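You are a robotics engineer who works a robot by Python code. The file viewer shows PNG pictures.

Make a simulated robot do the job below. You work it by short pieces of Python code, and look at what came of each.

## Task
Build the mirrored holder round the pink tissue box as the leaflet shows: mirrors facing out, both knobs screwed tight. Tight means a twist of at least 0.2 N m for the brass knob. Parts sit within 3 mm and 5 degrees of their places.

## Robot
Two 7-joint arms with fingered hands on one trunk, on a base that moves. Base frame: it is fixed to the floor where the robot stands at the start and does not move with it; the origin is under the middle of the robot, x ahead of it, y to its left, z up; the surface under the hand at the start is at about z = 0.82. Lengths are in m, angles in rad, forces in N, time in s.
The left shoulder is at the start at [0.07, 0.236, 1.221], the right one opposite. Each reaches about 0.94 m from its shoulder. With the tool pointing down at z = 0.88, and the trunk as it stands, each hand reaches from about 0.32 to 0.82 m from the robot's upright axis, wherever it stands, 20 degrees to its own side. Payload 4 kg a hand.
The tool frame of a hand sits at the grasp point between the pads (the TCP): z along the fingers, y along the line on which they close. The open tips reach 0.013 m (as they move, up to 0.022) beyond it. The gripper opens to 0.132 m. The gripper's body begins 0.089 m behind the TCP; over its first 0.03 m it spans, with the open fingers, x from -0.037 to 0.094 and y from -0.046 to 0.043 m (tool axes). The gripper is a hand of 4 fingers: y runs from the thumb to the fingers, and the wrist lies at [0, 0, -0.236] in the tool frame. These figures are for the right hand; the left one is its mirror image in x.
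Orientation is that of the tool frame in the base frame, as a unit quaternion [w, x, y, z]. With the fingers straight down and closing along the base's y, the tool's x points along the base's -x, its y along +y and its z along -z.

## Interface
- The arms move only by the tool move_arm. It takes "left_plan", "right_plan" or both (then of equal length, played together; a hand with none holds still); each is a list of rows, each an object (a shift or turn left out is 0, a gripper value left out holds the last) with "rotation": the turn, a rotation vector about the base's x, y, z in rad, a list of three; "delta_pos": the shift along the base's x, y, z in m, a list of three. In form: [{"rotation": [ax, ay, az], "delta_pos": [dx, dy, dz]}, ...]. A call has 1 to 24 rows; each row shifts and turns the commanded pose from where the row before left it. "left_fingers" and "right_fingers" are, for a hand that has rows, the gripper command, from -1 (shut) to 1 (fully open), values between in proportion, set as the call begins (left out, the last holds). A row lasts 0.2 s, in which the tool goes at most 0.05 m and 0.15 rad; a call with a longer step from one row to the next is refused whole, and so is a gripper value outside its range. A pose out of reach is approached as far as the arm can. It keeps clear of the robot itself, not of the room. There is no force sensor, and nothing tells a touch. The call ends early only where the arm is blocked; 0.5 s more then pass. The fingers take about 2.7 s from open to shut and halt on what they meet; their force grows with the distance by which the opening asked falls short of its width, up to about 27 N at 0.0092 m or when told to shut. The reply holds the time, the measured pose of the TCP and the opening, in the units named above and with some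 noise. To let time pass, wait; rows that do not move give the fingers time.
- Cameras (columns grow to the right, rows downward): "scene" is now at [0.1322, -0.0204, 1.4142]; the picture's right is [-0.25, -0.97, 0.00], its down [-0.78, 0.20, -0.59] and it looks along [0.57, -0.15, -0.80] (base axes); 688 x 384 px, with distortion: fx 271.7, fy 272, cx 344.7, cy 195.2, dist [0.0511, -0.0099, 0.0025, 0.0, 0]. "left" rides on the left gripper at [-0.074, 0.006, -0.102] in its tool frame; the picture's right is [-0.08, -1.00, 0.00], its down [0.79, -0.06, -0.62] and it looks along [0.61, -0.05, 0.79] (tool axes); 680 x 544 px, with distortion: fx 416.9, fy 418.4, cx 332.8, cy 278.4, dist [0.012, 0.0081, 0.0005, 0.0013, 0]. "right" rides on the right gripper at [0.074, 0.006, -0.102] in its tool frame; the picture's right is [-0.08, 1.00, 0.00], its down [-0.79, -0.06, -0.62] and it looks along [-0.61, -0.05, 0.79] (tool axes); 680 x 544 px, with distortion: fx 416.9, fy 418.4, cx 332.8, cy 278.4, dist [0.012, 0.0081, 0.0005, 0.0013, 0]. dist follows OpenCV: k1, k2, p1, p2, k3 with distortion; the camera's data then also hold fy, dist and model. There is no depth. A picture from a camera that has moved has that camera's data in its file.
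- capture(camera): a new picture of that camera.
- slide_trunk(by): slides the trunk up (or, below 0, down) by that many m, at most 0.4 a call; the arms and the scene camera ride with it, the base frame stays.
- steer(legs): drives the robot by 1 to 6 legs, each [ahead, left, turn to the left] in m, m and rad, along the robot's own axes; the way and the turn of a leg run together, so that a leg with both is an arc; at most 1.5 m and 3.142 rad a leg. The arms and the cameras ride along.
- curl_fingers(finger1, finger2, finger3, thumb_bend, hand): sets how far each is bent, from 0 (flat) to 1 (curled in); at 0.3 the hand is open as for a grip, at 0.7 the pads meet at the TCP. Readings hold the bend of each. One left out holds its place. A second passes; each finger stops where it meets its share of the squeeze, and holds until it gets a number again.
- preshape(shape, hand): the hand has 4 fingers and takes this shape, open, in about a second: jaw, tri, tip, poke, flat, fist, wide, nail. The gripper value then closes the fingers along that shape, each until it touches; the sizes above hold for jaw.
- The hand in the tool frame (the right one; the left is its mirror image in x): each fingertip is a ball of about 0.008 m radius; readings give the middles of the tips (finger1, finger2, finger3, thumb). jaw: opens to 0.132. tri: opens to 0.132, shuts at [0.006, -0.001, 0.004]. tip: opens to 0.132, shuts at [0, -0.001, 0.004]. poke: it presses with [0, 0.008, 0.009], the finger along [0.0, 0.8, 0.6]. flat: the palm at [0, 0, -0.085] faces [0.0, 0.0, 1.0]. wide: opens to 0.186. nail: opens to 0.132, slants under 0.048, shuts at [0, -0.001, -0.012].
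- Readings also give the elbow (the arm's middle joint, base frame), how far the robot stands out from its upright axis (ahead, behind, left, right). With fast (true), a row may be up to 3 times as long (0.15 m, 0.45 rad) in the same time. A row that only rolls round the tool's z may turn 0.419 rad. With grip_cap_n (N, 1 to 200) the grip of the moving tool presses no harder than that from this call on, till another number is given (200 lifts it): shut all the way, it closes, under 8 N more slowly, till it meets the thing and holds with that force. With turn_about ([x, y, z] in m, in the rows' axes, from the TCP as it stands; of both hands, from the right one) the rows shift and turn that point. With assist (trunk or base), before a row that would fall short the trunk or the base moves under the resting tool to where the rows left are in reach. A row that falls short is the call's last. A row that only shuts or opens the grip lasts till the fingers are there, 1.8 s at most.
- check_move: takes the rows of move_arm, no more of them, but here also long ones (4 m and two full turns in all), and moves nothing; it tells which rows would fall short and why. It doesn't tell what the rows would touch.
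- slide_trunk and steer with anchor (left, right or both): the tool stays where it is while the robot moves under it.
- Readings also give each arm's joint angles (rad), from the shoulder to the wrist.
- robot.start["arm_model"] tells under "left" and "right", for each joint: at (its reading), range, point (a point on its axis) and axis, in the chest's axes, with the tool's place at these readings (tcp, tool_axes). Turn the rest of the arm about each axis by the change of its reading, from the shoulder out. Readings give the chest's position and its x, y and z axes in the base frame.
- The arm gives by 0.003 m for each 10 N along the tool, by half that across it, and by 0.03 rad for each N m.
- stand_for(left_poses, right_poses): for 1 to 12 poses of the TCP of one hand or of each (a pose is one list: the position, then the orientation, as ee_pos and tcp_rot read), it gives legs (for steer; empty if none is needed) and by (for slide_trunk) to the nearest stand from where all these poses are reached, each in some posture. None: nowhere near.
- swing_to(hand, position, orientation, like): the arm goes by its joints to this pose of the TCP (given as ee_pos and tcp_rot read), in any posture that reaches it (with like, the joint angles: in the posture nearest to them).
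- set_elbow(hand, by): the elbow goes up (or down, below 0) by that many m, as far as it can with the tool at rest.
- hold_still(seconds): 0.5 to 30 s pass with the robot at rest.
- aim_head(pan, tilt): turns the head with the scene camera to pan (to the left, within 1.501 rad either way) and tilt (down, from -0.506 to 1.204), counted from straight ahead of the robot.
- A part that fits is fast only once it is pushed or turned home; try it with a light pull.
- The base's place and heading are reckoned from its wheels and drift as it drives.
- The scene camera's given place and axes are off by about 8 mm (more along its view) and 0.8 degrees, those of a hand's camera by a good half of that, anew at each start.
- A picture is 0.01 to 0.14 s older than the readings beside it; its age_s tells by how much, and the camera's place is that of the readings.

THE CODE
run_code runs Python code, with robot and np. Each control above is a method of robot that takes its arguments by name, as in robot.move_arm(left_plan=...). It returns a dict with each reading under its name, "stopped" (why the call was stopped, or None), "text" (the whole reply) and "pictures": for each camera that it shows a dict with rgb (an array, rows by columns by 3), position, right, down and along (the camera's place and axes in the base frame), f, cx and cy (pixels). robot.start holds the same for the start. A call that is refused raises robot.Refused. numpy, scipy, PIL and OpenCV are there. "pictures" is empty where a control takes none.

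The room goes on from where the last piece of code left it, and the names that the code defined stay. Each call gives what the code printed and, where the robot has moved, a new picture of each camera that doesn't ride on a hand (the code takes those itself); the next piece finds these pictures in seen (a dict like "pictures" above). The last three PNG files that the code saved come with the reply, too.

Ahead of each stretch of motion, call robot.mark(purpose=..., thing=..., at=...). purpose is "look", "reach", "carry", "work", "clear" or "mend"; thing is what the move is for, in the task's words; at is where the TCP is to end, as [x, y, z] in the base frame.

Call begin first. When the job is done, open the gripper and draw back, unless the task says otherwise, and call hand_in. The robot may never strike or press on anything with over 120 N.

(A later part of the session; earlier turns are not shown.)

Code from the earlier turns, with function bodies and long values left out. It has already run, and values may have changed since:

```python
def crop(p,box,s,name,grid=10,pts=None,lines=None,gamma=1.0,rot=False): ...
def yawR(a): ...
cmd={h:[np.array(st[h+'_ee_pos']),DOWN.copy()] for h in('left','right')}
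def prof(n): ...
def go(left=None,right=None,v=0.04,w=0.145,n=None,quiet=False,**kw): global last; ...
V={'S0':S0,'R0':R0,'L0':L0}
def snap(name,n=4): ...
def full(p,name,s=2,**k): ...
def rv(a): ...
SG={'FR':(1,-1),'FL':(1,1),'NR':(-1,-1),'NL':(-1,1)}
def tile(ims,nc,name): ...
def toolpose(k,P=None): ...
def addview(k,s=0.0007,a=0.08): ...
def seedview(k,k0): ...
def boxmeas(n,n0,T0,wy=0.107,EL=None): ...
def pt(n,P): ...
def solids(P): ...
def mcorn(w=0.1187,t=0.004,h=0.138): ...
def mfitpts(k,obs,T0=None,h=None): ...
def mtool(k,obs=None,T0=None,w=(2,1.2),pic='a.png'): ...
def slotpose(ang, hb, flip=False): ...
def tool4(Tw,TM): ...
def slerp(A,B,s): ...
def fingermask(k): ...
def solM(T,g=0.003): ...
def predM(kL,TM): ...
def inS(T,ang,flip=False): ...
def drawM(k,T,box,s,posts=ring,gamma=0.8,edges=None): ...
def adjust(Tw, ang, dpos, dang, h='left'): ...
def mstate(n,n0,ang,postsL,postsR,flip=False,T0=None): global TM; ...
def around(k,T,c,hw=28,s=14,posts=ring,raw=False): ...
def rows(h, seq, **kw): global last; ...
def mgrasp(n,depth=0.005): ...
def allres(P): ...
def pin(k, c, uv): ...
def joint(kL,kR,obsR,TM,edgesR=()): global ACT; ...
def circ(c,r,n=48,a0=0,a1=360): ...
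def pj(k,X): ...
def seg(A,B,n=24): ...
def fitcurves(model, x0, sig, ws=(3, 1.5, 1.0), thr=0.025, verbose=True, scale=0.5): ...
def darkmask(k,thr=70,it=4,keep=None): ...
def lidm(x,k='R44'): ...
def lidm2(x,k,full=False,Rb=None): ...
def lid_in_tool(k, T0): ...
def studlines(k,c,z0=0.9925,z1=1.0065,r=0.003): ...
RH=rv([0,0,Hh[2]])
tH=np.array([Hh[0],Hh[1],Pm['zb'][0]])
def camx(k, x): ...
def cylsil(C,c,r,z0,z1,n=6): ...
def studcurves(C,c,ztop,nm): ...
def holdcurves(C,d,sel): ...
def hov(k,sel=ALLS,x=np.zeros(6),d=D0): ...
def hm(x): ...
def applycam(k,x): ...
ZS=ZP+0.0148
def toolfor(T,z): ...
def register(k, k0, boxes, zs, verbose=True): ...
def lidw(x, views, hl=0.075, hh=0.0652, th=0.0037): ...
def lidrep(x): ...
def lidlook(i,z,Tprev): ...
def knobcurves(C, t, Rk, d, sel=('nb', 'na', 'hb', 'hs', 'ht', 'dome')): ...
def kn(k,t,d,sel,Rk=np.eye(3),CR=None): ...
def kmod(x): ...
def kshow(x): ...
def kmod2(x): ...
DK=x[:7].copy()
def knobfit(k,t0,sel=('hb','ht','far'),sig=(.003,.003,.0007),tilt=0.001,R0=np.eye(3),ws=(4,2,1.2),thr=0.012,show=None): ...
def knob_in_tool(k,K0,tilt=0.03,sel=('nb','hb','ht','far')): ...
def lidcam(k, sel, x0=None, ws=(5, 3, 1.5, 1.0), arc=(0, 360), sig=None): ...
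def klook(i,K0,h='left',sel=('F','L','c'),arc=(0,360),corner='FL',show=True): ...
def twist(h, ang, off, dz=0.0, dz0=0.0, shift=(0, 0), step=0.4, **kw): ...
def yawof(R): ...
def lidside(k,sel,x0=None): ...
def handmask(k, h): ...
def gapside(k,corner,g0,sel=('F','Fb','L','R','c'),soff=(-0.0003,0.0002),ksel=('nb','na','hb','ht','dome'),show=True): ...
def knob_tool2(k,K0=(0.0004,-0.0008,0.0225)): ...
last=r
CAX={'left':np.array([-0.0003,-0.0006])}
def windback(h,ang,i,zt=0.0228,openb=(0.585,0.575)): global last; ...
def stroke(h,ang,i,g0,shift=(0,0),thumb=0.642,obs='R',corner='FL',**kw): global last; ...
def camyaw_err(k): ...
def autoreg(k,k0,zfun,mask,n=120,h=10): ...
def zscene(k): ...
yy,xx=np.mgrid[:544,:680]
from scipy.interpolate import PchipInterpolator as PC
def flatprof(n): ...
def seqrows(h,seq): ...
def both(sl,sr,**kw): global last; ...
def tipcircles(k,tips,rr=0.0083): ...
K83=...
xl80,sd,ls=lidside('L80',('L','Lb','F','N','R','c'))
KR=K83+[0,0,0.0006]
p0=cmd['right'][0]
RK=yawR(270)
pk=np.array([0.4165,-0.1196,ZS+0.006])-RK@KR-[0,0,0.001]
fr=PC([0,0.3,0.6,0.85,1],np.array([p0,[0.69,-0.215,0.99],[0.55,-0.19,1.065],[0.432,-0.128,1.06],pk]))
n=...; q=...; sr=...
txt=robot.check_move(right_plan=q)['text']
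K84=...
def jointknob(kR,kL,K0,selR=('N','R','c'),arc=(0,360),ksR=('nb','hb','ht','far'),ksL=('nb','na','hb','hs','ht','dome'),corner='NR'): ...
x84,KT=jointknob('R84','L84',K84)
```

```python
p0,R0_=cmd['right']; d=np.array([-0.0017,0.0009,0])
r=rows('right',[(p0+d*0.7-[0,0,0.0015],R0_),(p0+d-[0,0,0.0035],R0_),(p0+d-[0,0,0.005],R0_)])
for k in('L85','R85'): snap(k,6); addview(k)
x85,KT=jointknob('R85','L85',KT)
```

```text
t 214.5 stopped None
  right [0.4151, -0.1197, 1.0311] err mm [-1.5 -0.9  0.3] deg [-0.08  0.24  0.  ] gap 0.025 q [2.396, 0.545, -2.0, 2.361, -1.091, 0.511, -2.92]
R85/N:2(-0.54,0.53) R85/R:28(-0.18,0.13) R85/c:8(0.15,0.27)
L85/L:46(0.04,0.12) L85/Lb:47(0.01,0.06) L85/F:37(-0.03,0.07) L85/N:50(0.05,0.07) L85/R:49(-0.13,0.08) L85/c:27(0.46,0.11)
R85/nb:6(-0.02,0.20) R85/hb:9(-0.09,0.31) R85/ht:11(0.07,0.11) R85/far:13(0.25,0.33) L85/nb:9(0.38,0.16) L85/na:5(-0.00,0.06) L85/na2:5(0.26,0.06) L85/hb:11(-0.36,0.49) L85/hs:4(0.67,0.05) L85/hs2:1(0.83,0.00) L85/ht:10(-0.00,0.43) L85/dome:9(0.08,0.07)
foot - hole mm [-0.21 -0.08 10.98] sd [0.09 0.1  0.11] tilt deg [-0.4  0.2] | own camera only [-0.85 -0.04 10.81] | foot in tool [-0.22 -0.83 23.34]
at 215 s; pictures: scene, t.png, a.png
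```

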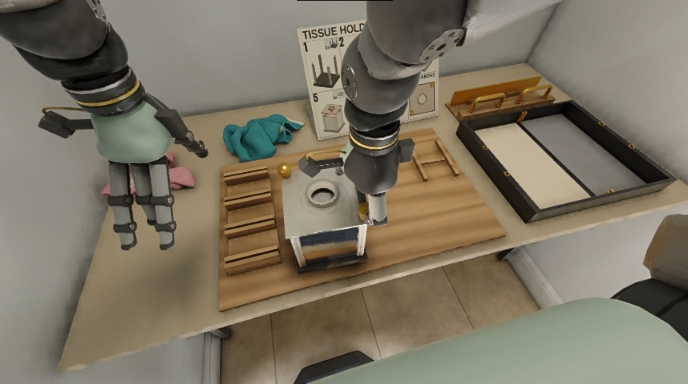

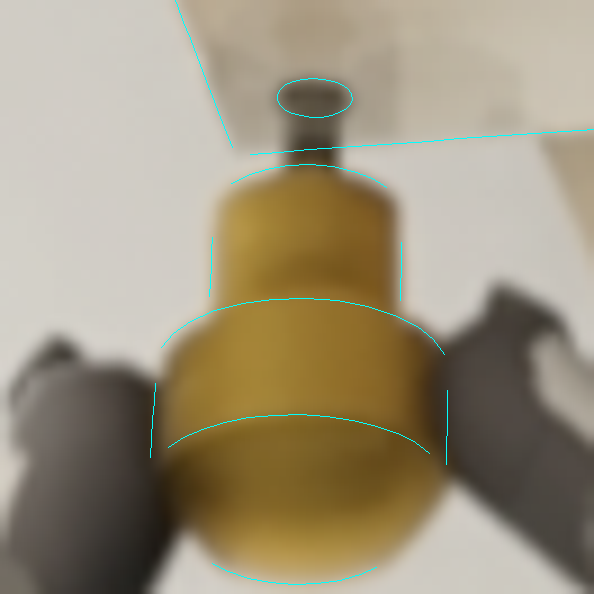

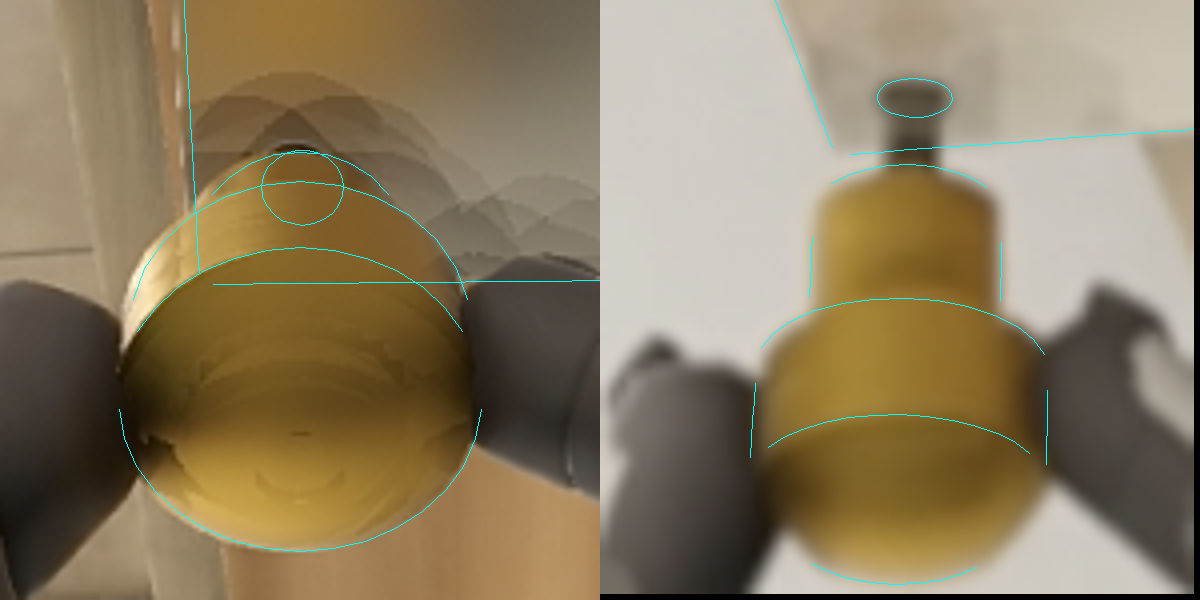

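```python
def gapL(k,g0,show=True):
    Hk=tH+RH@np.r_[-0.0652,-0.0652,0.164+g0]; u,v=pj(k,Hk+[0,0,0.015])[0]
    V[k]['mask']=handmask(k,None)|(np.hypot(xx-u,yy-v)<24); xl,sd,ls=lidside(k,('L','Lb','F','N','R','c'),x0=xl80); del V[k]['mask']
    hc=xl[:3]+rv(xl[3:])@RH@[-0.0652,-0.0652,0]
    t,Rk,sdk,im=knobfit(k,hc+[0,0,g0],sel=('nb','na','hb','ht','dome'),sig=(.0004,.0001,.002),tilt=0.006,ws=(3,1.5,1.0))
    print(k,'lid',np.round(xl,4),'gap mm %.2f'%((t-hc)[2]*1000),'xy',np.round((t-hc)[:2]*1000,2),'sd %.2f'%(sdk[2]*1000))
    if show: im.save('b.png')
    return (t-hc)[2],xl
p0,R0_=cmd['right']; d=np.array([0.0002,0.0002,0])
r=rows('right',[(p0+d-[0,0,0.0015],R0_),(p0+d-[0,0,0.0035],R0_)])
snap('L86',6); addview('L86'); g86,xl=gapL('L86',0.0075)
if g86<0.0083:
    p0=cmd['right'][0]; dz=g86-0.0042
    r=rows('right',[(p0-[0,0,dz*0.55],R0_),(p0-[0,0,dz],R0_)])
    snap('L87',6); addview('L87'); g87,xl=gapL('L87',0.0046)
    snap('R87',4); addview('R87'); K87,Rk,im=knob_in_tool('R87',K84); im.save('a.png')
```

```text
t 215.4 stopped None
  right [0.4164, -0.1194, 1.0276] err mm [-0.4 -0.8  0.3] deg [-0.08  0.24  0.  ] gap 0.0254 q [2.398, 0.532, -2.019, 2.36, -1.072, 0.501, -2.916]
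L86/L:47(0.03,0.14) L86/Lb:48(-0.02,0.07) L86/F:37(-0.04,0.08) L86/N:50(0.05,0.07) L86/R:45(-0.15,0.06) L86/c:26(0.48,0.12)
L86/nb:9(0.40,0.15) L86/na:5(-0.18,0.05) L86/na2:5(0.02,0.01) L86/hb:9(0.12,0.57) L86/ht:8(-0.15,0.44) L86/dome:9(0.12,0.09)
L86 lid [ 0.4854 -0.0582  0.9973 -0.0033 -0.0015 -0.0027] gap mm 7.57 xy [ 0.21 -0.01] sd 0.11
t 215.9 stopped None
  right [0.4155, -0.1195, 1.0251] err mm [-1.3 -0.9  1.1] deg [-0.16  0.49 -0.16] gap 0.0254 q [2.391, 0.532, -2.023, 2.363, -1.072, 0.49, -2.915]
L87/L:48(0.06,0.12) L87/Lb:49(-0.02,0.07) L87/F:38(0.00,0.07) L87/N:47(0.06,0.06) L87/R:41(-0.12,0.07) L87/c:24(0.31,0.26)
L87/nb:6(0.25,0.49) L87/na:5(-0.15,0.04) L87/na2:5(0.14,0.10) L87/hb:13(0.16,0.21) L87/ht:12(0.05,0.09) L87/dome:9(0.12,0.06)
L87 lid [ 0.4857 -0.0583  0.9971 -0.003  -0.0013 -0.0021] gap mm 4.23 xy [ 0.06 -0.01] sd 0.11
R87/nb:7(0.05,0.03) R87/hb:11(-0.15,0.08) R87/ht:10(0.06,0.08) R87/far:11(0.03,0.05)
R87 foot in tool [ 0.12 -1.24 22.42] head mid [ 0.12 -1.5   3.13] axis in tool deg [ 0.  -0.8] sd [0.1  0.14 0.22 3.46 4.86] world [ 0.4145 -0.1202  1.0028]
at 216 s; pictures: scene, b.png, t.png, a.png
```

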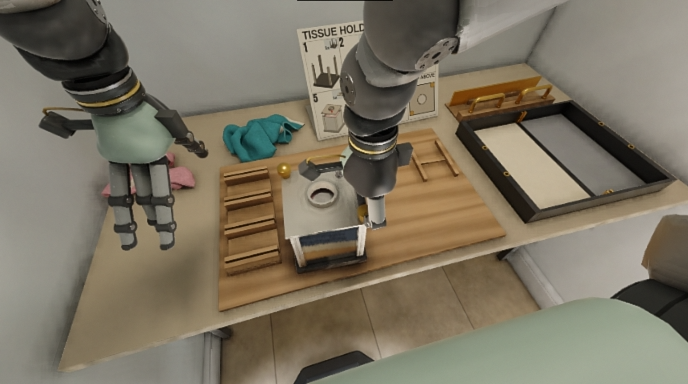

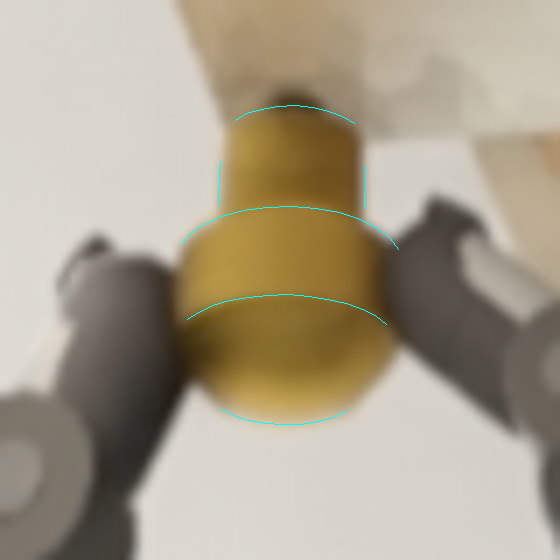

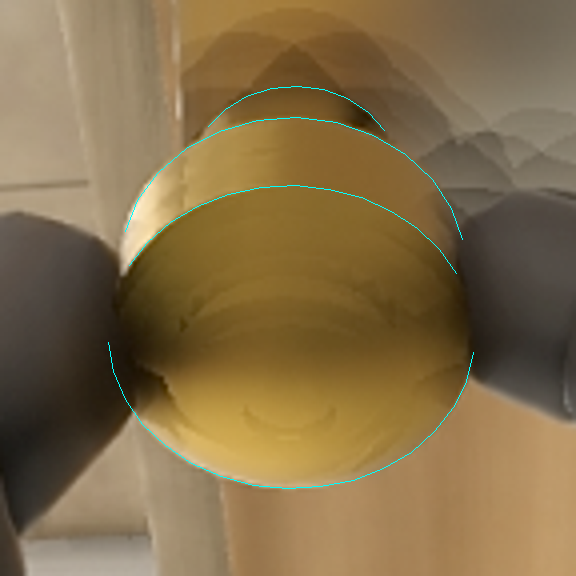

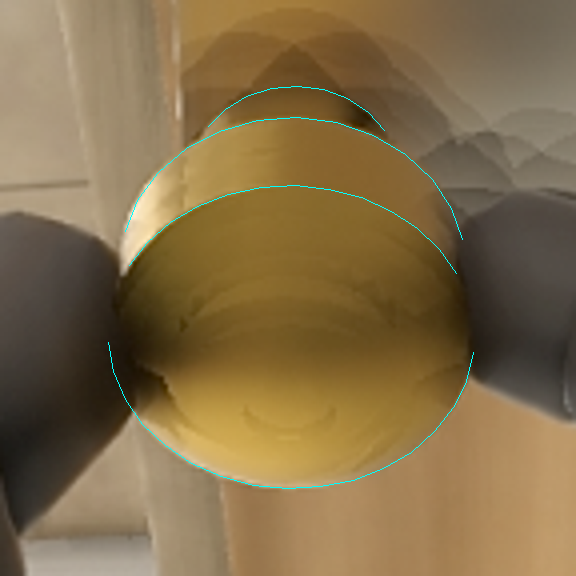

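```python
robot.mark(purpose='work',thing='brass knob',at=[0.416,-0.119,1.02])
r=robot.curl_fingers(finger1=0.0,finger3=0.0,hand='right'); last=r; print(r['right_bend'],r['right_fingertips'])
tips=np.array(r['right_fingertips'])
if tips[0,2]<0.0 and tips[2,2]<0.0:
    r=twist('right',-np.radians(334),(0.0,-0.0011),dz=-0.0008,dz0=-0.0005,step=0.415)
    print(r['right_fingertips'],{k:v for k,v in last.items() if 'allow' in k},yawof(cmd['right'][1]))
    for k in('L88','R88'): snap(k,6); addview(k)
    K88,im=knob_tool2('R88',(0,-0.0013,0.0225)); im.save('a.png')
    g88,xl=gapL('L88',0.0033)
```

```text
[0.01, 0.65, 0.02, 0.62] [[0.023, 0.1036, -0.012], [0.0008, 0.0174, 0.0045], [-0.0241, 0.1013, -0.0099], [-0.0001, -0.0224, 0.003]]
t 220.5 stopped None
  right [0.4164, -0.1196, 1.024] err mm [-0.3 -1.4  1.3] deg [ 0.1  -0.06 -0.17] gap 0.1132 q [2.241, 0.576, -1.855, 2.361, -1.234, 0.454, 2.901]
[[0.023, 0.1037, -0.0137], [0.0001, 0.017, 0.0048], [-0.0228, 0.0981, -0.008], [-0.0003, -0.0204, 0.0036]] {"right joints allow a turn about the tool's z of": [0.0, -5.934]} -63.999999999999986
R88 score 40 foot in tool [-0.04 -1.54 23.07]
L88/L:46(0.04,0.11) L88/Lb:49(0.01,0.07) L88/F:37(-0.00,0.04) L88/N:47(0.05,0.05) L88/R:35(-0.12,0.07) L88/c:28(0.53,0.12)
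L88/nb:6(0.36,0.14) L88/na:5(-0.27,0.12) L88/na2:5(0.27,0.08) L88/hb:7(-0.12,0.36) L88/ht:10(-0.00,0.03) L88/dome:9(0.12,0.14)
L88 lid [ 0.4856 -0.0583  0.9971 -0.0029 -0.0014 -0.0021] gap mm 3.40 xy [ 0.06 -0.01] sd 0.12
at 220 s; pictures: scene, a.png, t.png, b.png
```

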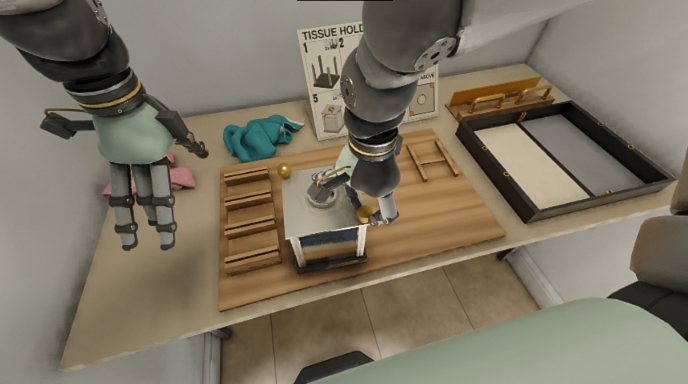

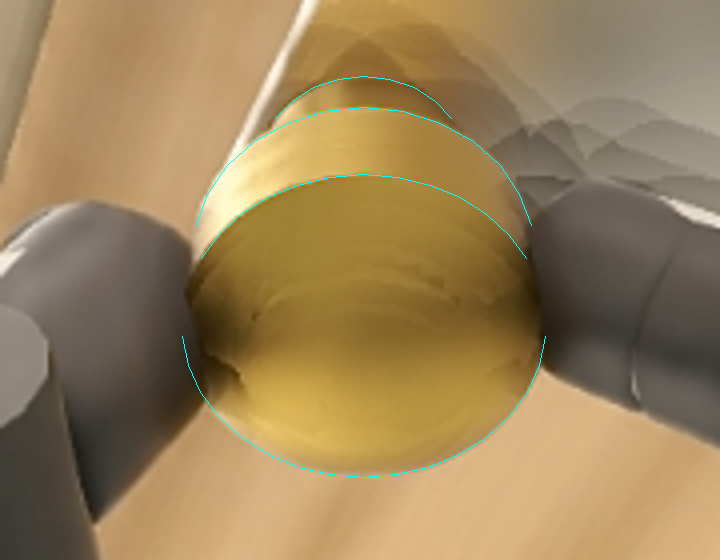

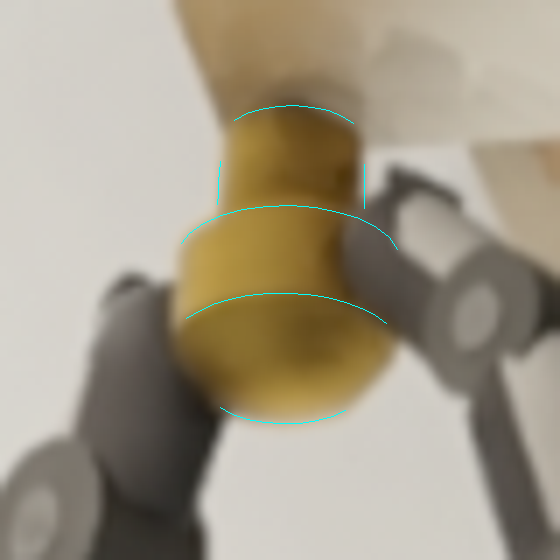

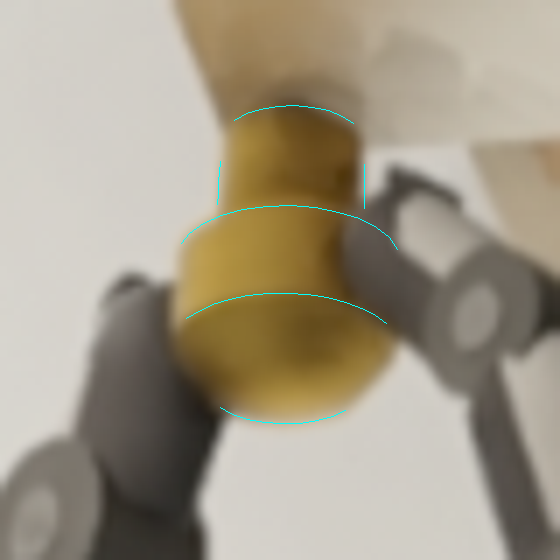

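```python
CAX['right']=np.array([0.0001,-0.0004])
def cycleR(i,g0,ang=334,f=0.4):
    global last
    K,e,im=windback('right',0,i)
    r=twist('right',np.radians(270-yawof(cmd['right'][1])),(0,0),shift=np.clip(f*e,-0.0012,0.0012),dz0=np.clip(0.0236-K[2],-0.001,0.0015),step=0.415)
    k='R%d'%(i+1); snap(k,3); addview(k); K,im2=knob_tool2(k,(0,-0.0005,0.0235)); e=(cmd['right'][1]@np.r_[K[:2]-CAX['right'],0])[:2]; print('off axis',np.round(e*1000,2))
    assert np.linalg.norm(e)<0.002 and 0.0223<K[2]<0.0252
    r=robot.curl_fingers(finger2=0.72,thumb_bend=0.638,hand='right'); last=r
    tips=np.array(r['right_fingertips']); print(r['clock'],r['right_bend'],r['right_fingertips']); assert tips[1,1]-tips[3,1]<0.044
    r=twist('right',-np.radians(ang),(0.0,0.0),dz=-ang/360*0.001,step=0.415,shift=np.clip(0.4*e,-0.001,0.001))
    print({k:v for k,v in last.items() if 'allow' in k},r['right_fingertips'],yawof(cmd['right'][1]))
    for q in('R%d'%(i+2),'L%d'%(i+2)): snap(q,6); addview(q)
    K,im3=knob_tool2('R%d'%(i+2),(0,0,0.0233)); tile([im2,im3],2,'a.png')
    return gapL('L%d'%(i+2),g0)
g91,xl=cycleR(89,0.0025,f=0.8)
```

```text
221.7 [0.0, 0.58, 0.04, 0.57] [[0.0229, 0.1047, -0.0153], [0.0001, 0.0279, 0.0054], [-0.0229, 0.0991, -0.0089], [-0.0002, -0.03, 0.0024]]
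R89 score 47 foot in tool [-0.42 -2.7  21.69]
off axis (world mm) [-1.84 -1.48]
t 225.4 stopped None
  right [0.4159, -0.1182, 1.024] err mm [ 0.4  1.1 -0.2] deg [-0.16  0.    0.24] gap 0.1244 q [2.447, 0.508, -2.086, 2.374, -1.004, 0.489, -2.908]
R90 score 44 foot in tool [-0.34 -1.94 23.04]
off axis [-1.54 -0.44]
226.7 [0.0, 0.63, 0.06, 0.64] [[0.0229, 0.1047, -0.0153], [-0.0005, 0.019, 0.0067], [-0.0233, 0.0958, -0.0075], [0.0001, -0.0213, 0.0039]]
t 230.4 stopped None
  right [0.4145, -0.1184, 1.023] err mm [-0.3  1.1 -0.3] deg [-0.04  0.16 -0.17] gap 0.1137 q [2.255, 0.578, -1.871, 2.367, -1.218, 0.457, 2.906]
{"right joints allow a turn about the tool's z of": [0.0, -5.934]} [[0.0229, 0.1047, -0.0153], [0.0007, 0.0196, 0.0059], [-0.0226, 0.095, -0.0058], [0.0003, -0.0191, 0.0022]] -63.999999999999986
R91 score 41 foot in tool [ 0.02  0.06 22.7 ]
L91/L:47(0.03,0.14) L91/Lb:47(-0.01,0.06) L91/F:37(-0.03,0.06) L91/N:46(0.03,0.06) L91/R:33(-0.12,0.09) L91/c:28(0.59,0.11)
L91/nb:8(0.23,0.04) L91/na:4(-0.29,0.08) L91/na2:5(0.42,0.08) L91/hb:6(-0.06,0.30) L91/ht:12(-0.06,0.05) L91/dome:9(0.07,0.09)
L91 lid [ 0.4855 -0.0584  0.9971 -0.0028 -0.0014 -0.0021] gap mm 2.59 xy [-0.06 -0.01] sd 0.11
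at 230 s; pictures: scene, a.png, t.png, b.png
```

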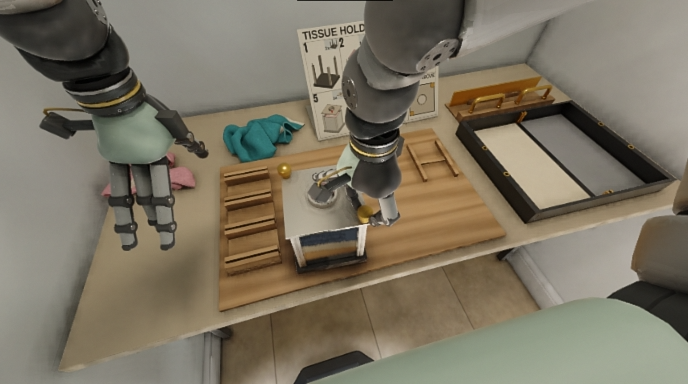

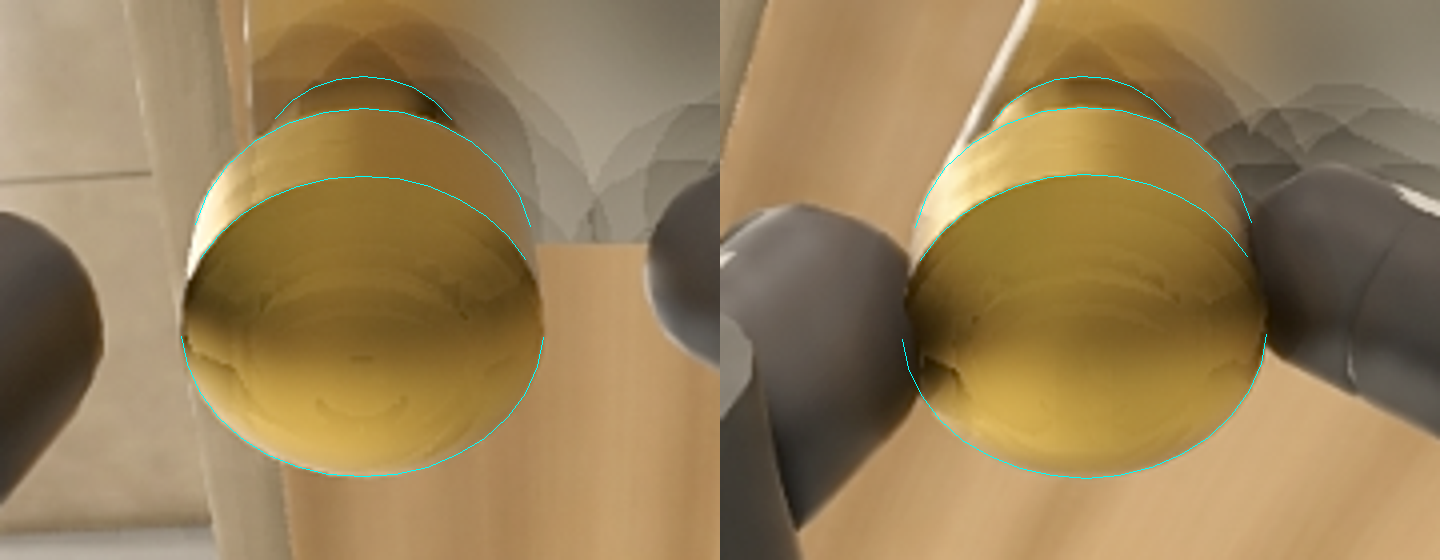

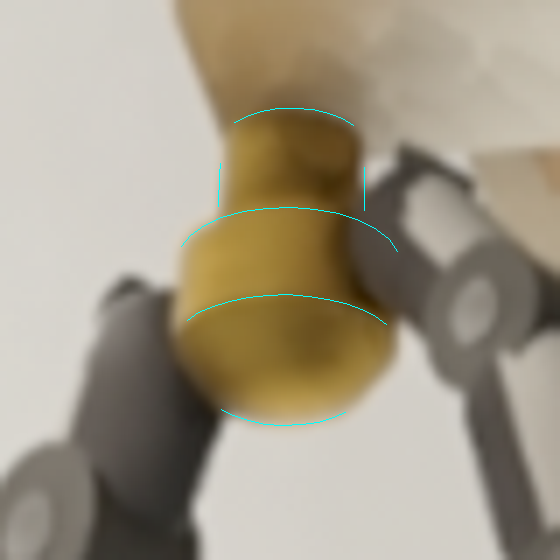

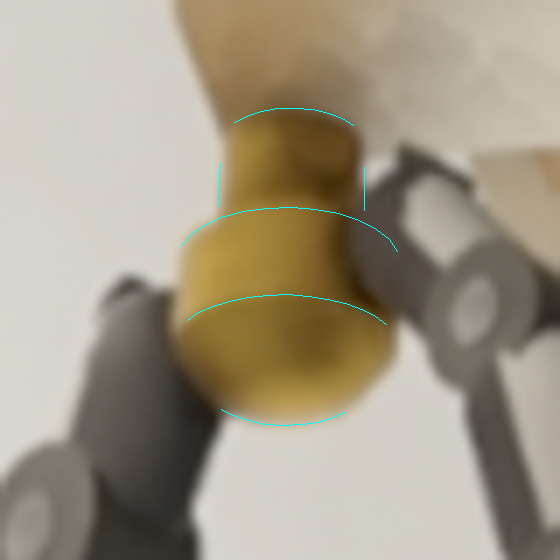

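```python
g94,xl=cycleR(92,0.0016)
if 0.0012<g94<0.0020 and abs(xl[5]-xl80[5])<0.01:
    g97,xl=cycleR(95,0.0007)
```

```text
231.2 [0.0, 0.58, 0.05, 0.56] [[0.0229, 0.1047, -0.0153], [0.0005, 0.0271, 0.0061], [-0.0228, 0.0981, -0.008], [-0.0002, -0.0319, 0.0031]]
R92 score 46 foot in tool [ 0.11 -0.51 22.77]
off axis (world mm) [-0.1  -0.04]
t 234.9 stopped None
  right [0.4146, -0.12, 1.0222] err mm [-0.2 -0.5 -1.9] deg [-0.24  0.24  0.24] gap 0.125 q [2.443, 0.51, -2.086, 2.372, -1.005, 0.494, -2.911]
R93 score 44 foot in tool [ 0.51 -1.05 23.04]
off axis [-0.65  0.41]
236.2 [0.0, 0.63, 0.04, 0.63] [[0.0229, 0.1047, -0.0153], [-0.0003, 0.0191, 0.0061], [-0.0233, 0.0996, -0.0092], [-0.0002, -0.0206, 0.0045]]
t 239.8 stopped None
  right [0.4139, -0.1196, 1.0208] err mm [-0.6 -0.2 -2.4] deg [0.32 0.07 0.09] gap 0.1136 q [2.246, 0.579, -1.862, 2.37, -1.225, 0.452, 2.902]
{"right joints allow a turn about the tool's z of": [0.0, -5.934]} [[0.0229, 0.1047, -0.0153], [0.0002, 0.0199, 0.0068], [-0.0224, 0.0974, -0.0077], [0.0006, -0.0202, 0.0022]] -63.999999999999986
R94 score 41 foot in tool [-0.55  0.08 22.96]
L94/L:47(0.03,0.14) L94/Lb:47(0.00,0.06) L94/F:37(-0.02,0.08) L94/N:46(0.05,0.06) L94/R:32(-0.13,0.07) L94/c:28(0.61,0.09)
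L94/nb:8(0.11,0.27) L94/na:4(-0.41,0.18) L94/na2:5(0.36,0.05) L94/hb:7(0.03,0.32) L94/ht:12(0.06,0.07) L94/dome:9(-0.01,0.17)
L94 lid [ 0.4856 -0.0585  0.9971 -0.0028 -0.0015 -0.0022] gap mm 1.61 xy [ 0.07 -0.01] sd 0.11
240.9 [0.0, 0.58, 0.05, 0.56] [[0.0229, 0.1047, -0.0153], [0.0003, 0.0287, 0.0067], [-0.0232, 0.0976, -0.0083], [-0.0003, -0.0308, 0.0037]]
R95 score 45 foot in tool [-0.53 -0.24 23.05]
off axis (world mm) [ 0.42 -0.5 ]
t 244.5 stopped None
  right [0.415, -0.1201, 1.0221] err mm [ 0.3 -0.5 -1.6] deg [-0.32 -0.16  0.16] gap 0.1246 q [2.445, 0.506, -2.082, 2.375, -1.005, 0.49, -2.902]
R96 score 46 foot in tool [ 0.18 -0.69 23.61]
off axis [-0.29  0.08]
245.8 [0.0, 0.63, 0.07, 0.65] [[0.0229, 0.1047, -0.0153], [0.0002, 0.0191, 0.0066], [-0.0234, 0.0963, -0.0069], [-0.0004, -0.0206, 0.0054]]
t 249.4 stopped None
  right [0.4151, -0.1203, 1.0206] err mm [ 0.5 -0.8 -2.2] deg [-0.02 -0.26  0.09] gap 0.1139 q [2.241, 0.579, -1.857, 2.374, -1.23, 0.445, 2.908]
{"right joints allow a turn about the tool's z of": [0.0, -5.934]} [[0.0229, 0.1047, -0.0153], [-0.0002, 0.02, 0.0072], [-0.0222, 0.0998, -0.009], [-0.0005, -0.0203, 0.0025]] -63.999999999999986
R97 score 41 foot in tool [-0.31 -0.09 23.38]
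L97/L:46(0.03,0.12) L97/Lb:47(0.03,0.06) L97/F:37(-0.01,0.07) L97/N:45(0.05,0.04) L97/R:32(-0.13,0.09) L97/c:28(0.55,0.12)
L97/nb:8(0.20,0.04) L97/na:3(-0.35,0.12) L97/na2:5(0.32,0.10) L97/hb:8(-0.00,0.29) L97/ht:12(-0.01,0.07) L97/dome:9(0.15,0.12)
L97 lid [ 0.4855 -0.0584  0.9971 -0.0029 -0.0014 -0.0022] gap mm 0.75 xy [ 0.04 -0.01] sd 0.11
at 249 s; pictures: scene, a.png, t.png, b.png
```

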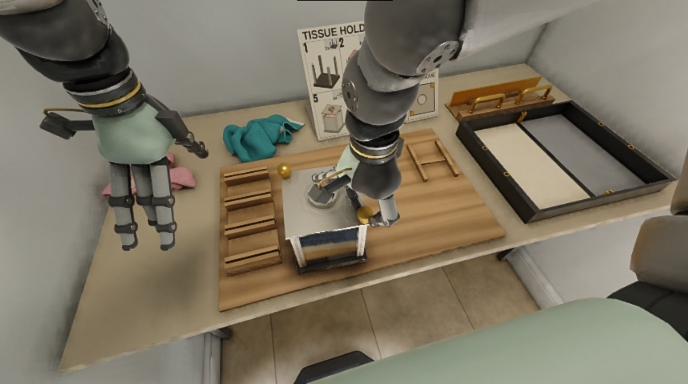

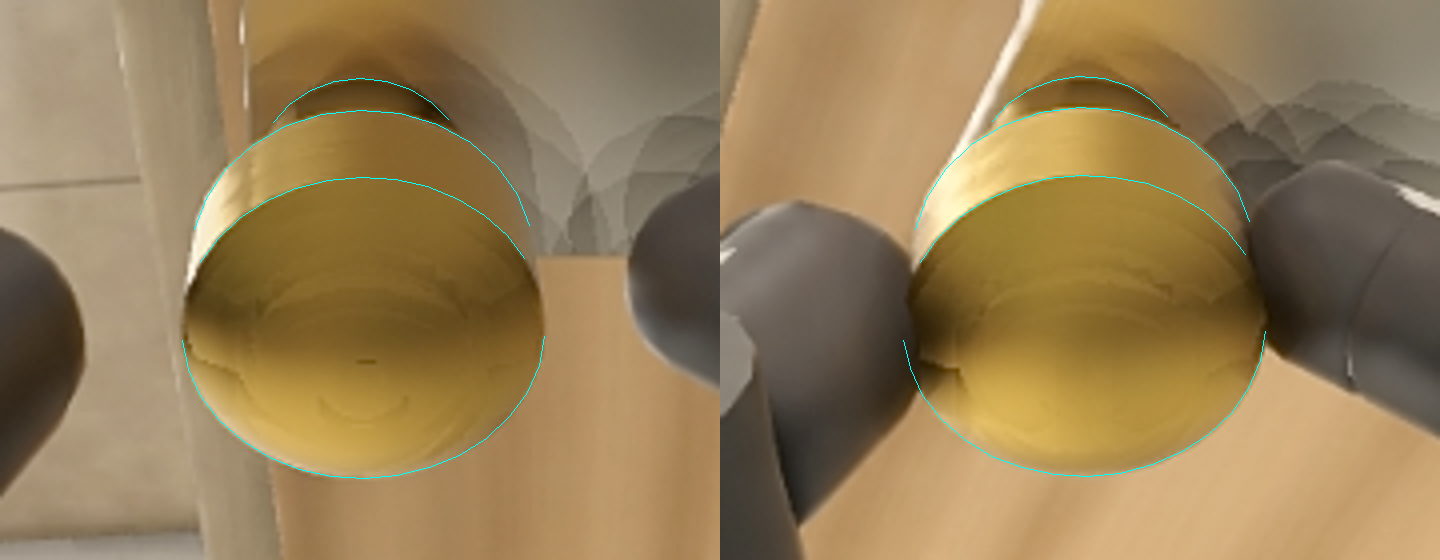

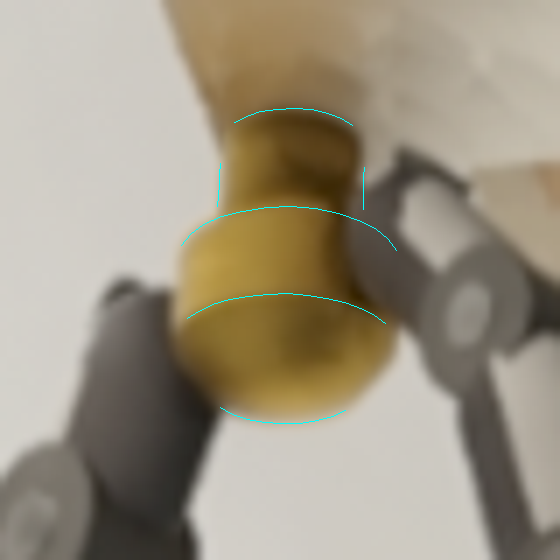

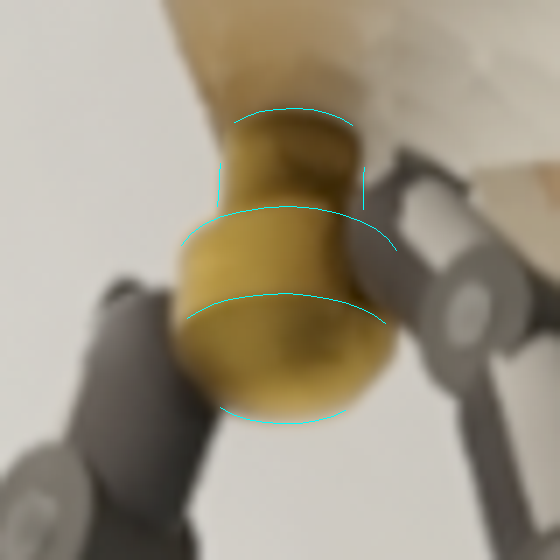

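```python
K,e,im=windback('right',0,98)
r=twist('right',np.radians(252-yawof(cmd['right'][1])),(0,0),shift=np.clip(0.4*e,-0.001,0.001),dz0=np.clip(0.0232-K[2],-0.001,0.001),step=0.415,)
snap('R99',6); addview('R99'); K99,im2=knob_tool2('R99',(0,-0.0005,0.0235)); e=(cmd['right'][1]@np.r_[K99[:2]-CAX['right'],0])[:2]; print('off axis',np.round(e*1000,2),np.round(camyaw_err('R99'),2))
assert np.linalg.norm(e)<0.002 and 0.022<K99[2]<0.025
r=go(right=tuple(cmd['right']),n=7,right_fingers=-1,grip_cap_n=200); print(r['right_shape'],r['right_bend'],r['right_fingertips'])
snap('R100',6); addview('R100')
r=robot.curl_fingers(finger1=0.0,finger3=0.0,hand='right'); last=r; print(r['right_bend'],r['right_fingertips'])
snap('R101',6); addview('R101'); K101,im=knob_tool2('R101',(0,-0.0008,0.023))
tile([crop(V[q],(190,170,490,310),4,'t.png',grid=10,gamma=0.7) for q in('R100','R101')],1,'a.png')
print(np.round(camyaw_err('R100'),2),np.round(camyaw_err('R101'),2))
```

```text
250.4 [0.0, 0.58, 0.03, 0.57] [[0.0229, 0.1047, -0.0153], [0.0006, 0.0284, 0.0061], [-0.0227, 0.0995, -0.0096], [0.0006, -0.0319, 0.0042]]
R98 score 47 foot in tool [ 0.26 -0.51 22.85]
off axis (world mm) [-0.16  0.09]
t 253.8 stopped None
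  right [0.4145, -0.1202, 1.0208] err mm [-0.  -0.7 -2.3] deg [0.03 0.16 0.18] gap 0.1249 q [2.435, 0.513, -2.077, 2.375, -1.012, 0.489, -2.594]
R99 score 46 foot in tool [ 0.11 -0.   23.29]
off axis [ 0.38 -0.11] [-0.06  0.27  0.2 ]
t 255.7 stopped None
  right [0.4161, -0.1202, 1.0201] err mm [ 1.6 -0.7 -3. ] deg [-0.04  0.25 -0.14] gap 0.0216 q [2.433, 0.513, -2.077, 2.375, -1.014, 0.485, -2.588]
tip [0.16, 0.64, 0.14, 0.63] [[0.0233, 0.0891, -0.0007], [0.0001, 0.0182, 0.0045], [-0.0236, 0.0893, -0.0015], [0.0005, -0.0199, 0.0035]]
[0.01, 0.64, 0.01, 0.63] [[0.023, 0.1033, -0.0123], [0.0001, 0.0182, 0.0045], [-0.0237, 0.1024, -0.0109], [0.0005, -0.0199, 0.0035]]
R101 score 39 foot in tool [ 0.24 -0.66 22.6 ]
[ 0.    0.22 -0.16] [ 0.    0.21 -0.16]
at 257 s; pictures: scene, t.png, a.png
```

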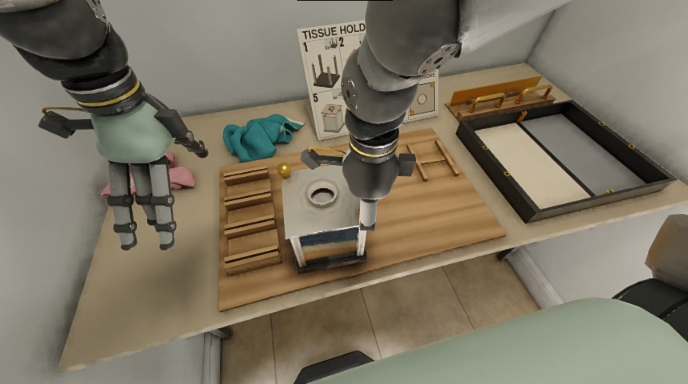

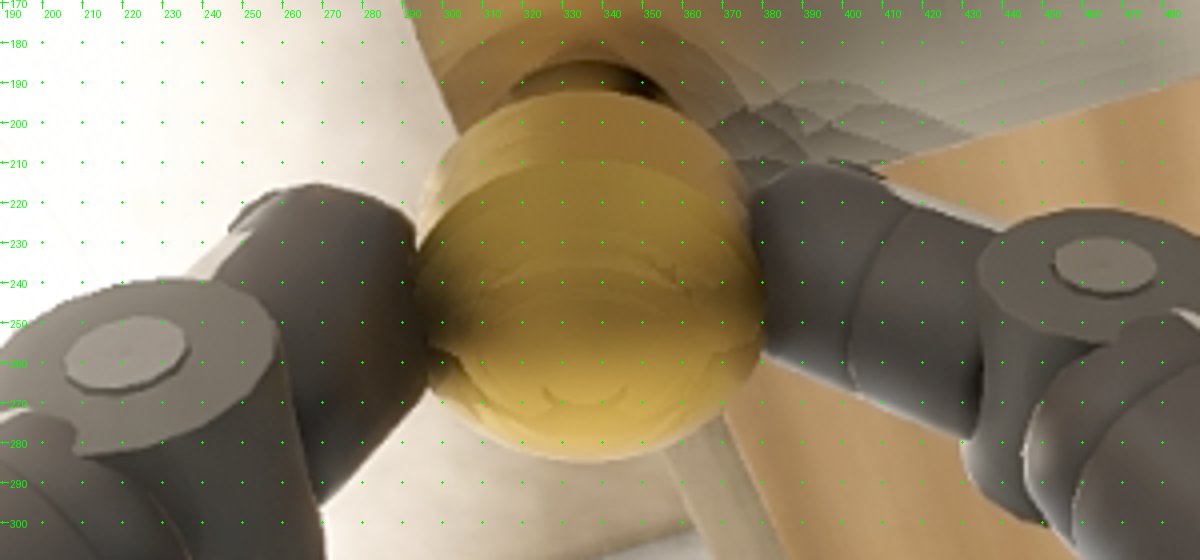

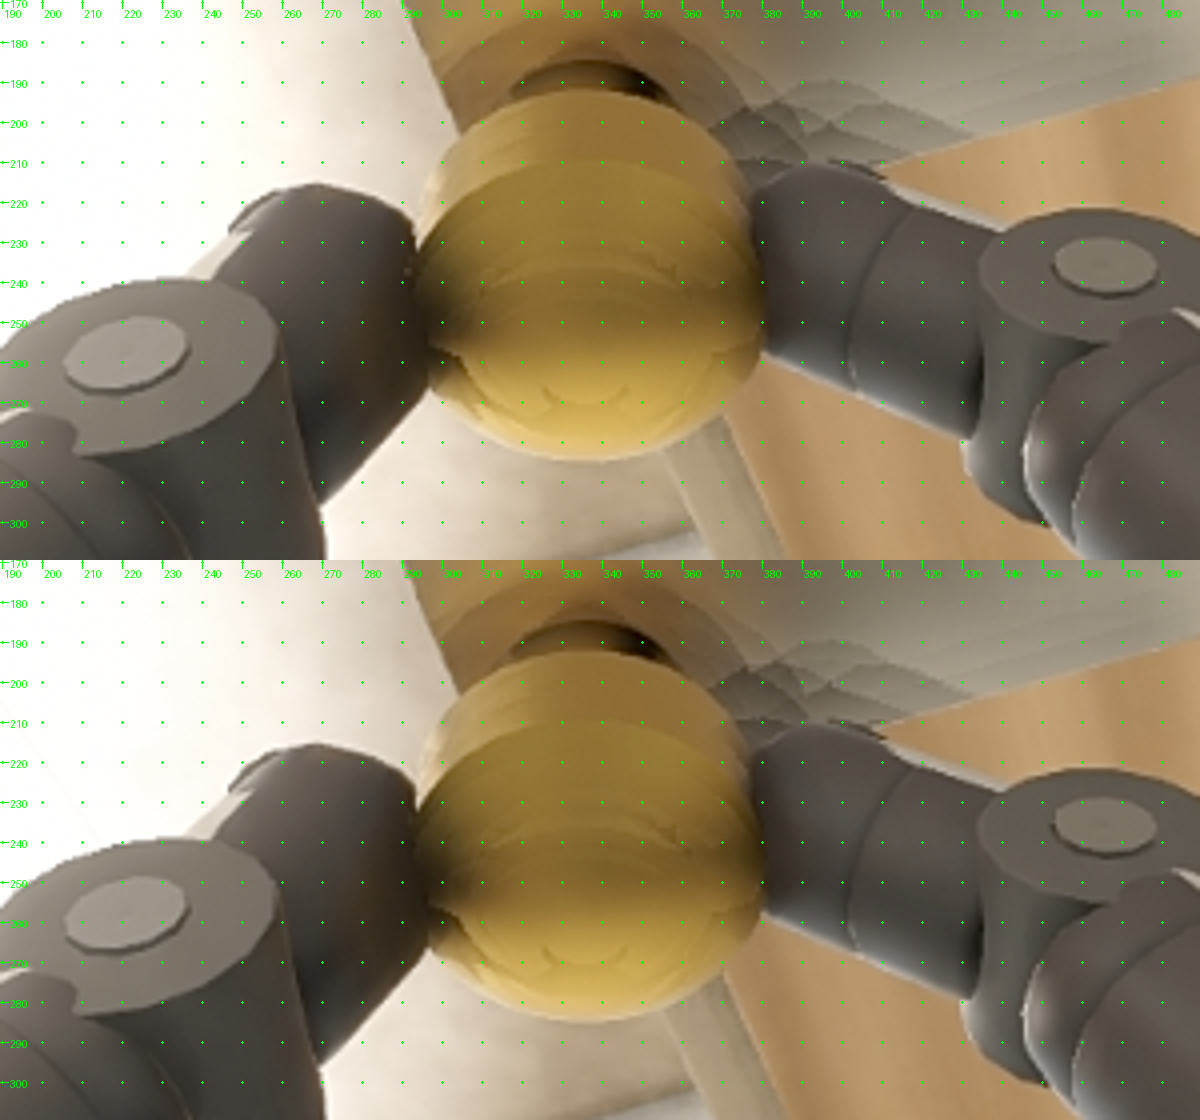

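```python
r=twist('right',-np.radians(179),(0.0001,-0.0003),dz=-0.0004,step=0.35)
for q in('R102','L102'): snap(q,6); addview(q)
print(np.round(camyaw_err('R102'),2),r['right_fingertips'])
g102,xl=gapL('L102',0.0003); K102,im=knob_tool2('R102',(0,-0.0008,0.023)); full(V['R102'],'a.png',2)
```

```text
t 259.1 stopped None
  right [0.4153, -0.1183, 1.0197] err mm [ 1.3  0.8 -3. ] deg [-0.2   0.28 -0.09] gap 0.1112 q [2.318, 0.552, -1.951, 2.372, -1.141, 0.461, 0.527]
[-0.13  0.19 -0.14] [[0.023, 0.1033, -0.0123], [0.0001, 0.0182, 0.0045], [-0.0235, 0.1016, -0.0122], [0.0005, -0.0199, 0.0035]]
L102/L:46(0.04,0.12) L102/Lb:48(0.00,0.07) L102/F:38(0.02,0.09) L102/N:45(0.02,0.06) L102/R:41(-0.13,0.07) L102/c:30(0.48,0.18)
L102/nb:8(0.37,0.05) L102/na:5(-0.07,0.03) L102/na2:5(0.14,0.05) L102/hb:13(0.05,0.20) L102/ht:8(0.04,0.13) L102/dome:9(0.22,0.09)
L102 lid [ 0.485  -0.0586  0.9973 -0.003  -0.0013 -0.0023] gap mm 0.33 xy [ 0.2  -0.02] sd 0.12
R102 score 40 foot in tool [-0.02 -0.72 22.63]
at 259 s; pictures: scene, b.png, t.png, a.png
```

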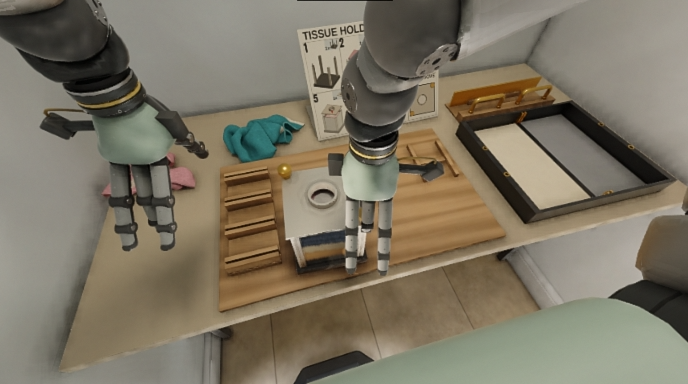

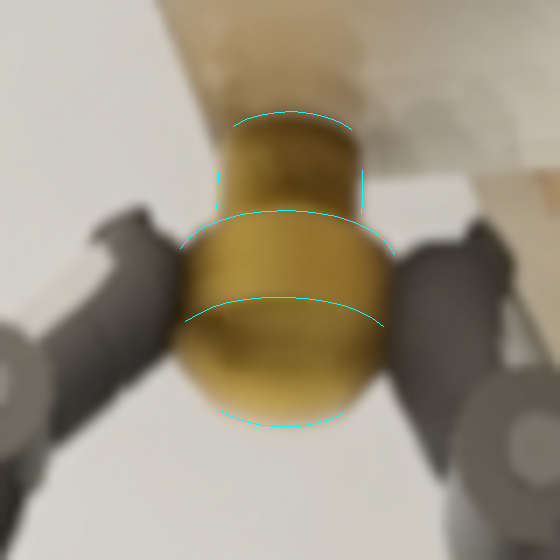

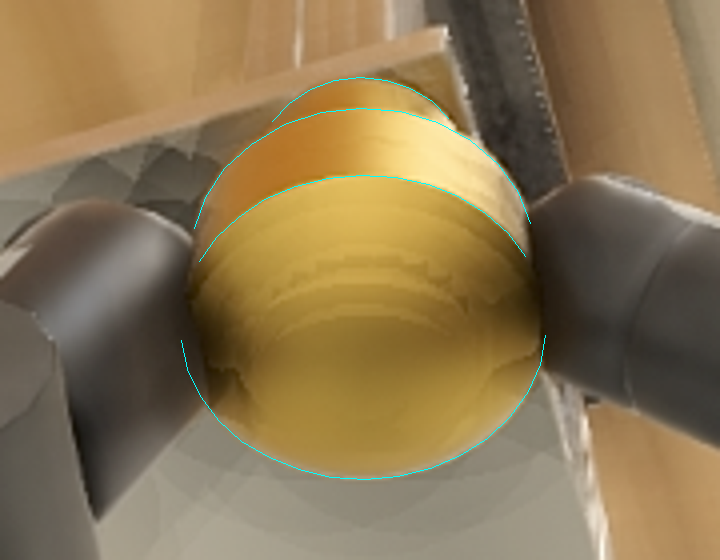

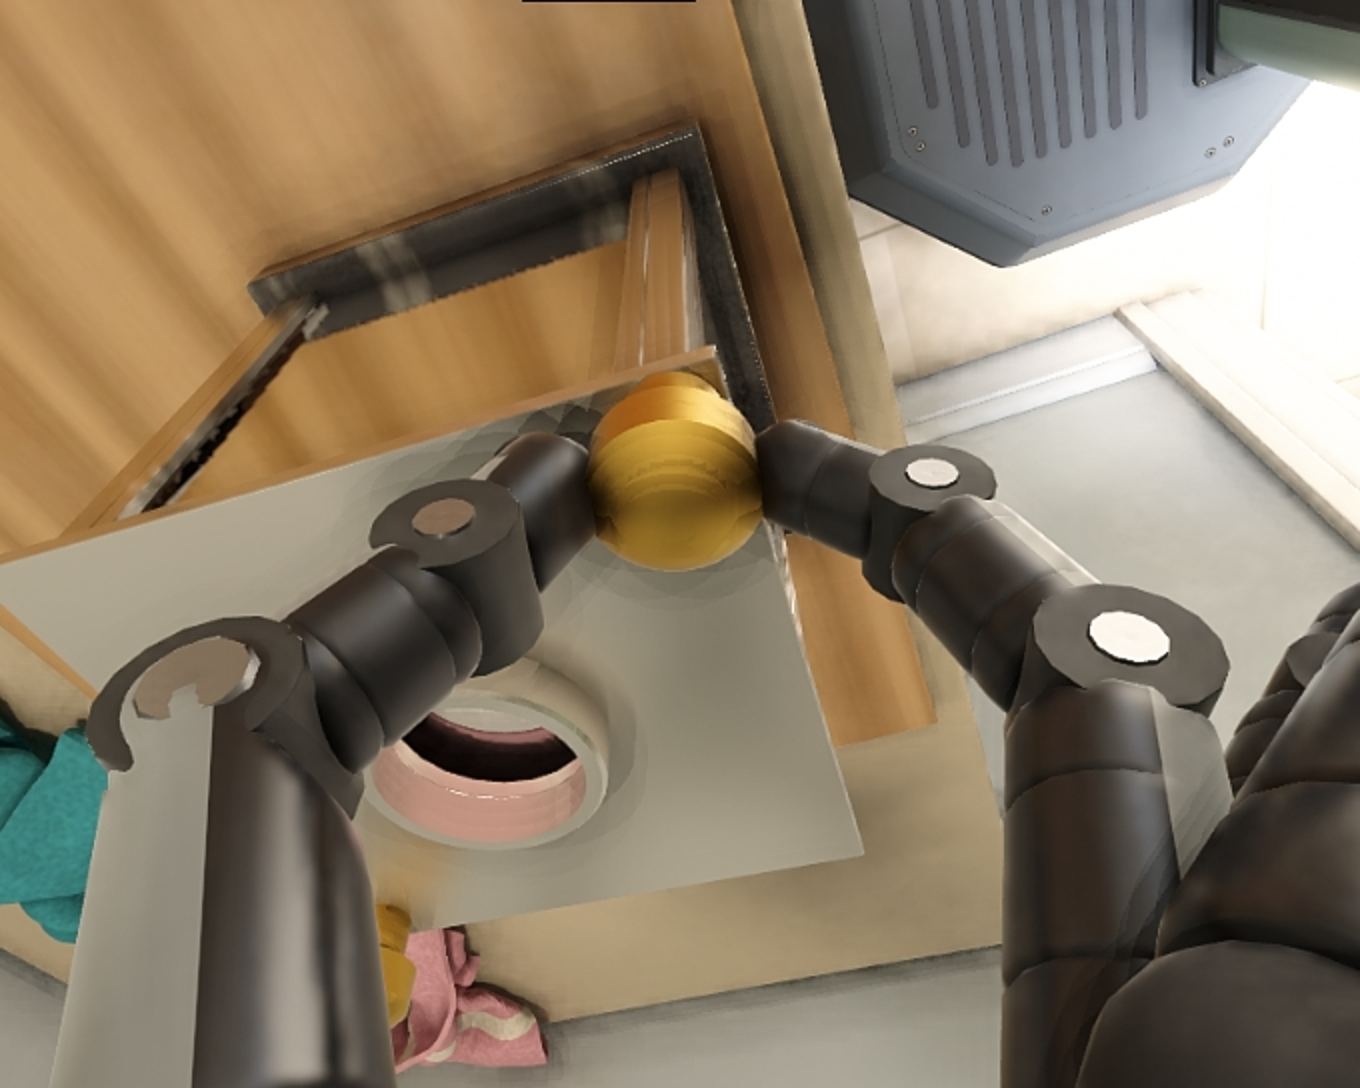

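```python
r=twist('right',-np.radians(55),(0.0001,-0.0003),dz=-0.0001,step=np.radians(14))
snap('R103',1); addview('R103'); snap('L103',6); addview('L103')
print(np.round(camyaw_err('R103'),2),r['right_fingertips'],{k:v for k,v in last.items() if 'allow' in k})
g103,xl=gapL('L103',0.0002); full(V['R103'],'a.png',2)
```

```text
t 260.5 stopped None
  right [0.4154, -0.1185, 1.0199] err mm [ 1.1  0.5 -2.7] deg [-0.17  0.32  0.64] gap 0.1111 q [2.29, 0.562, -1.913, 2.367, -1.178, 0.466, 1.464]
[-0.14  0.4   0.73] [[0.023, 0.1033, -0.0123], [0.0001, 0.0182, 0.0045], [-0.0235, 0.1016, -0.0122], [0.0005, -0.0199, 0.0035]] {"right joints allow a turn about the tool's z of": [1.396, -4.538]}
L103/L:46(0.03,0.11) L103/Lb:48(0.01,0.08) L103/F:38(0.01,0.11) L103/N:45(0.03,0.09) L103/R:40(-0.15,0.07) L103/c:28(0.50,0.16)
L103/nb:8(0.31,0.04) L103/na:5(-0.06,0.02) L103/na2:1(0.33,0.00) L103/hb:6(-0.03,0.19) L103/ht:10(-0.15,0.11) L103/dome:9(0.21,0.20)
L103 lid [ 0.485  -0.0588  0.9971 -0.0031 -0.0017 -0.002 ] gap mm 0.38 xy [ 0.03 -0.01] sd 0.12
at 261 s; pictures: scene, t.png, b.png, a.png
```

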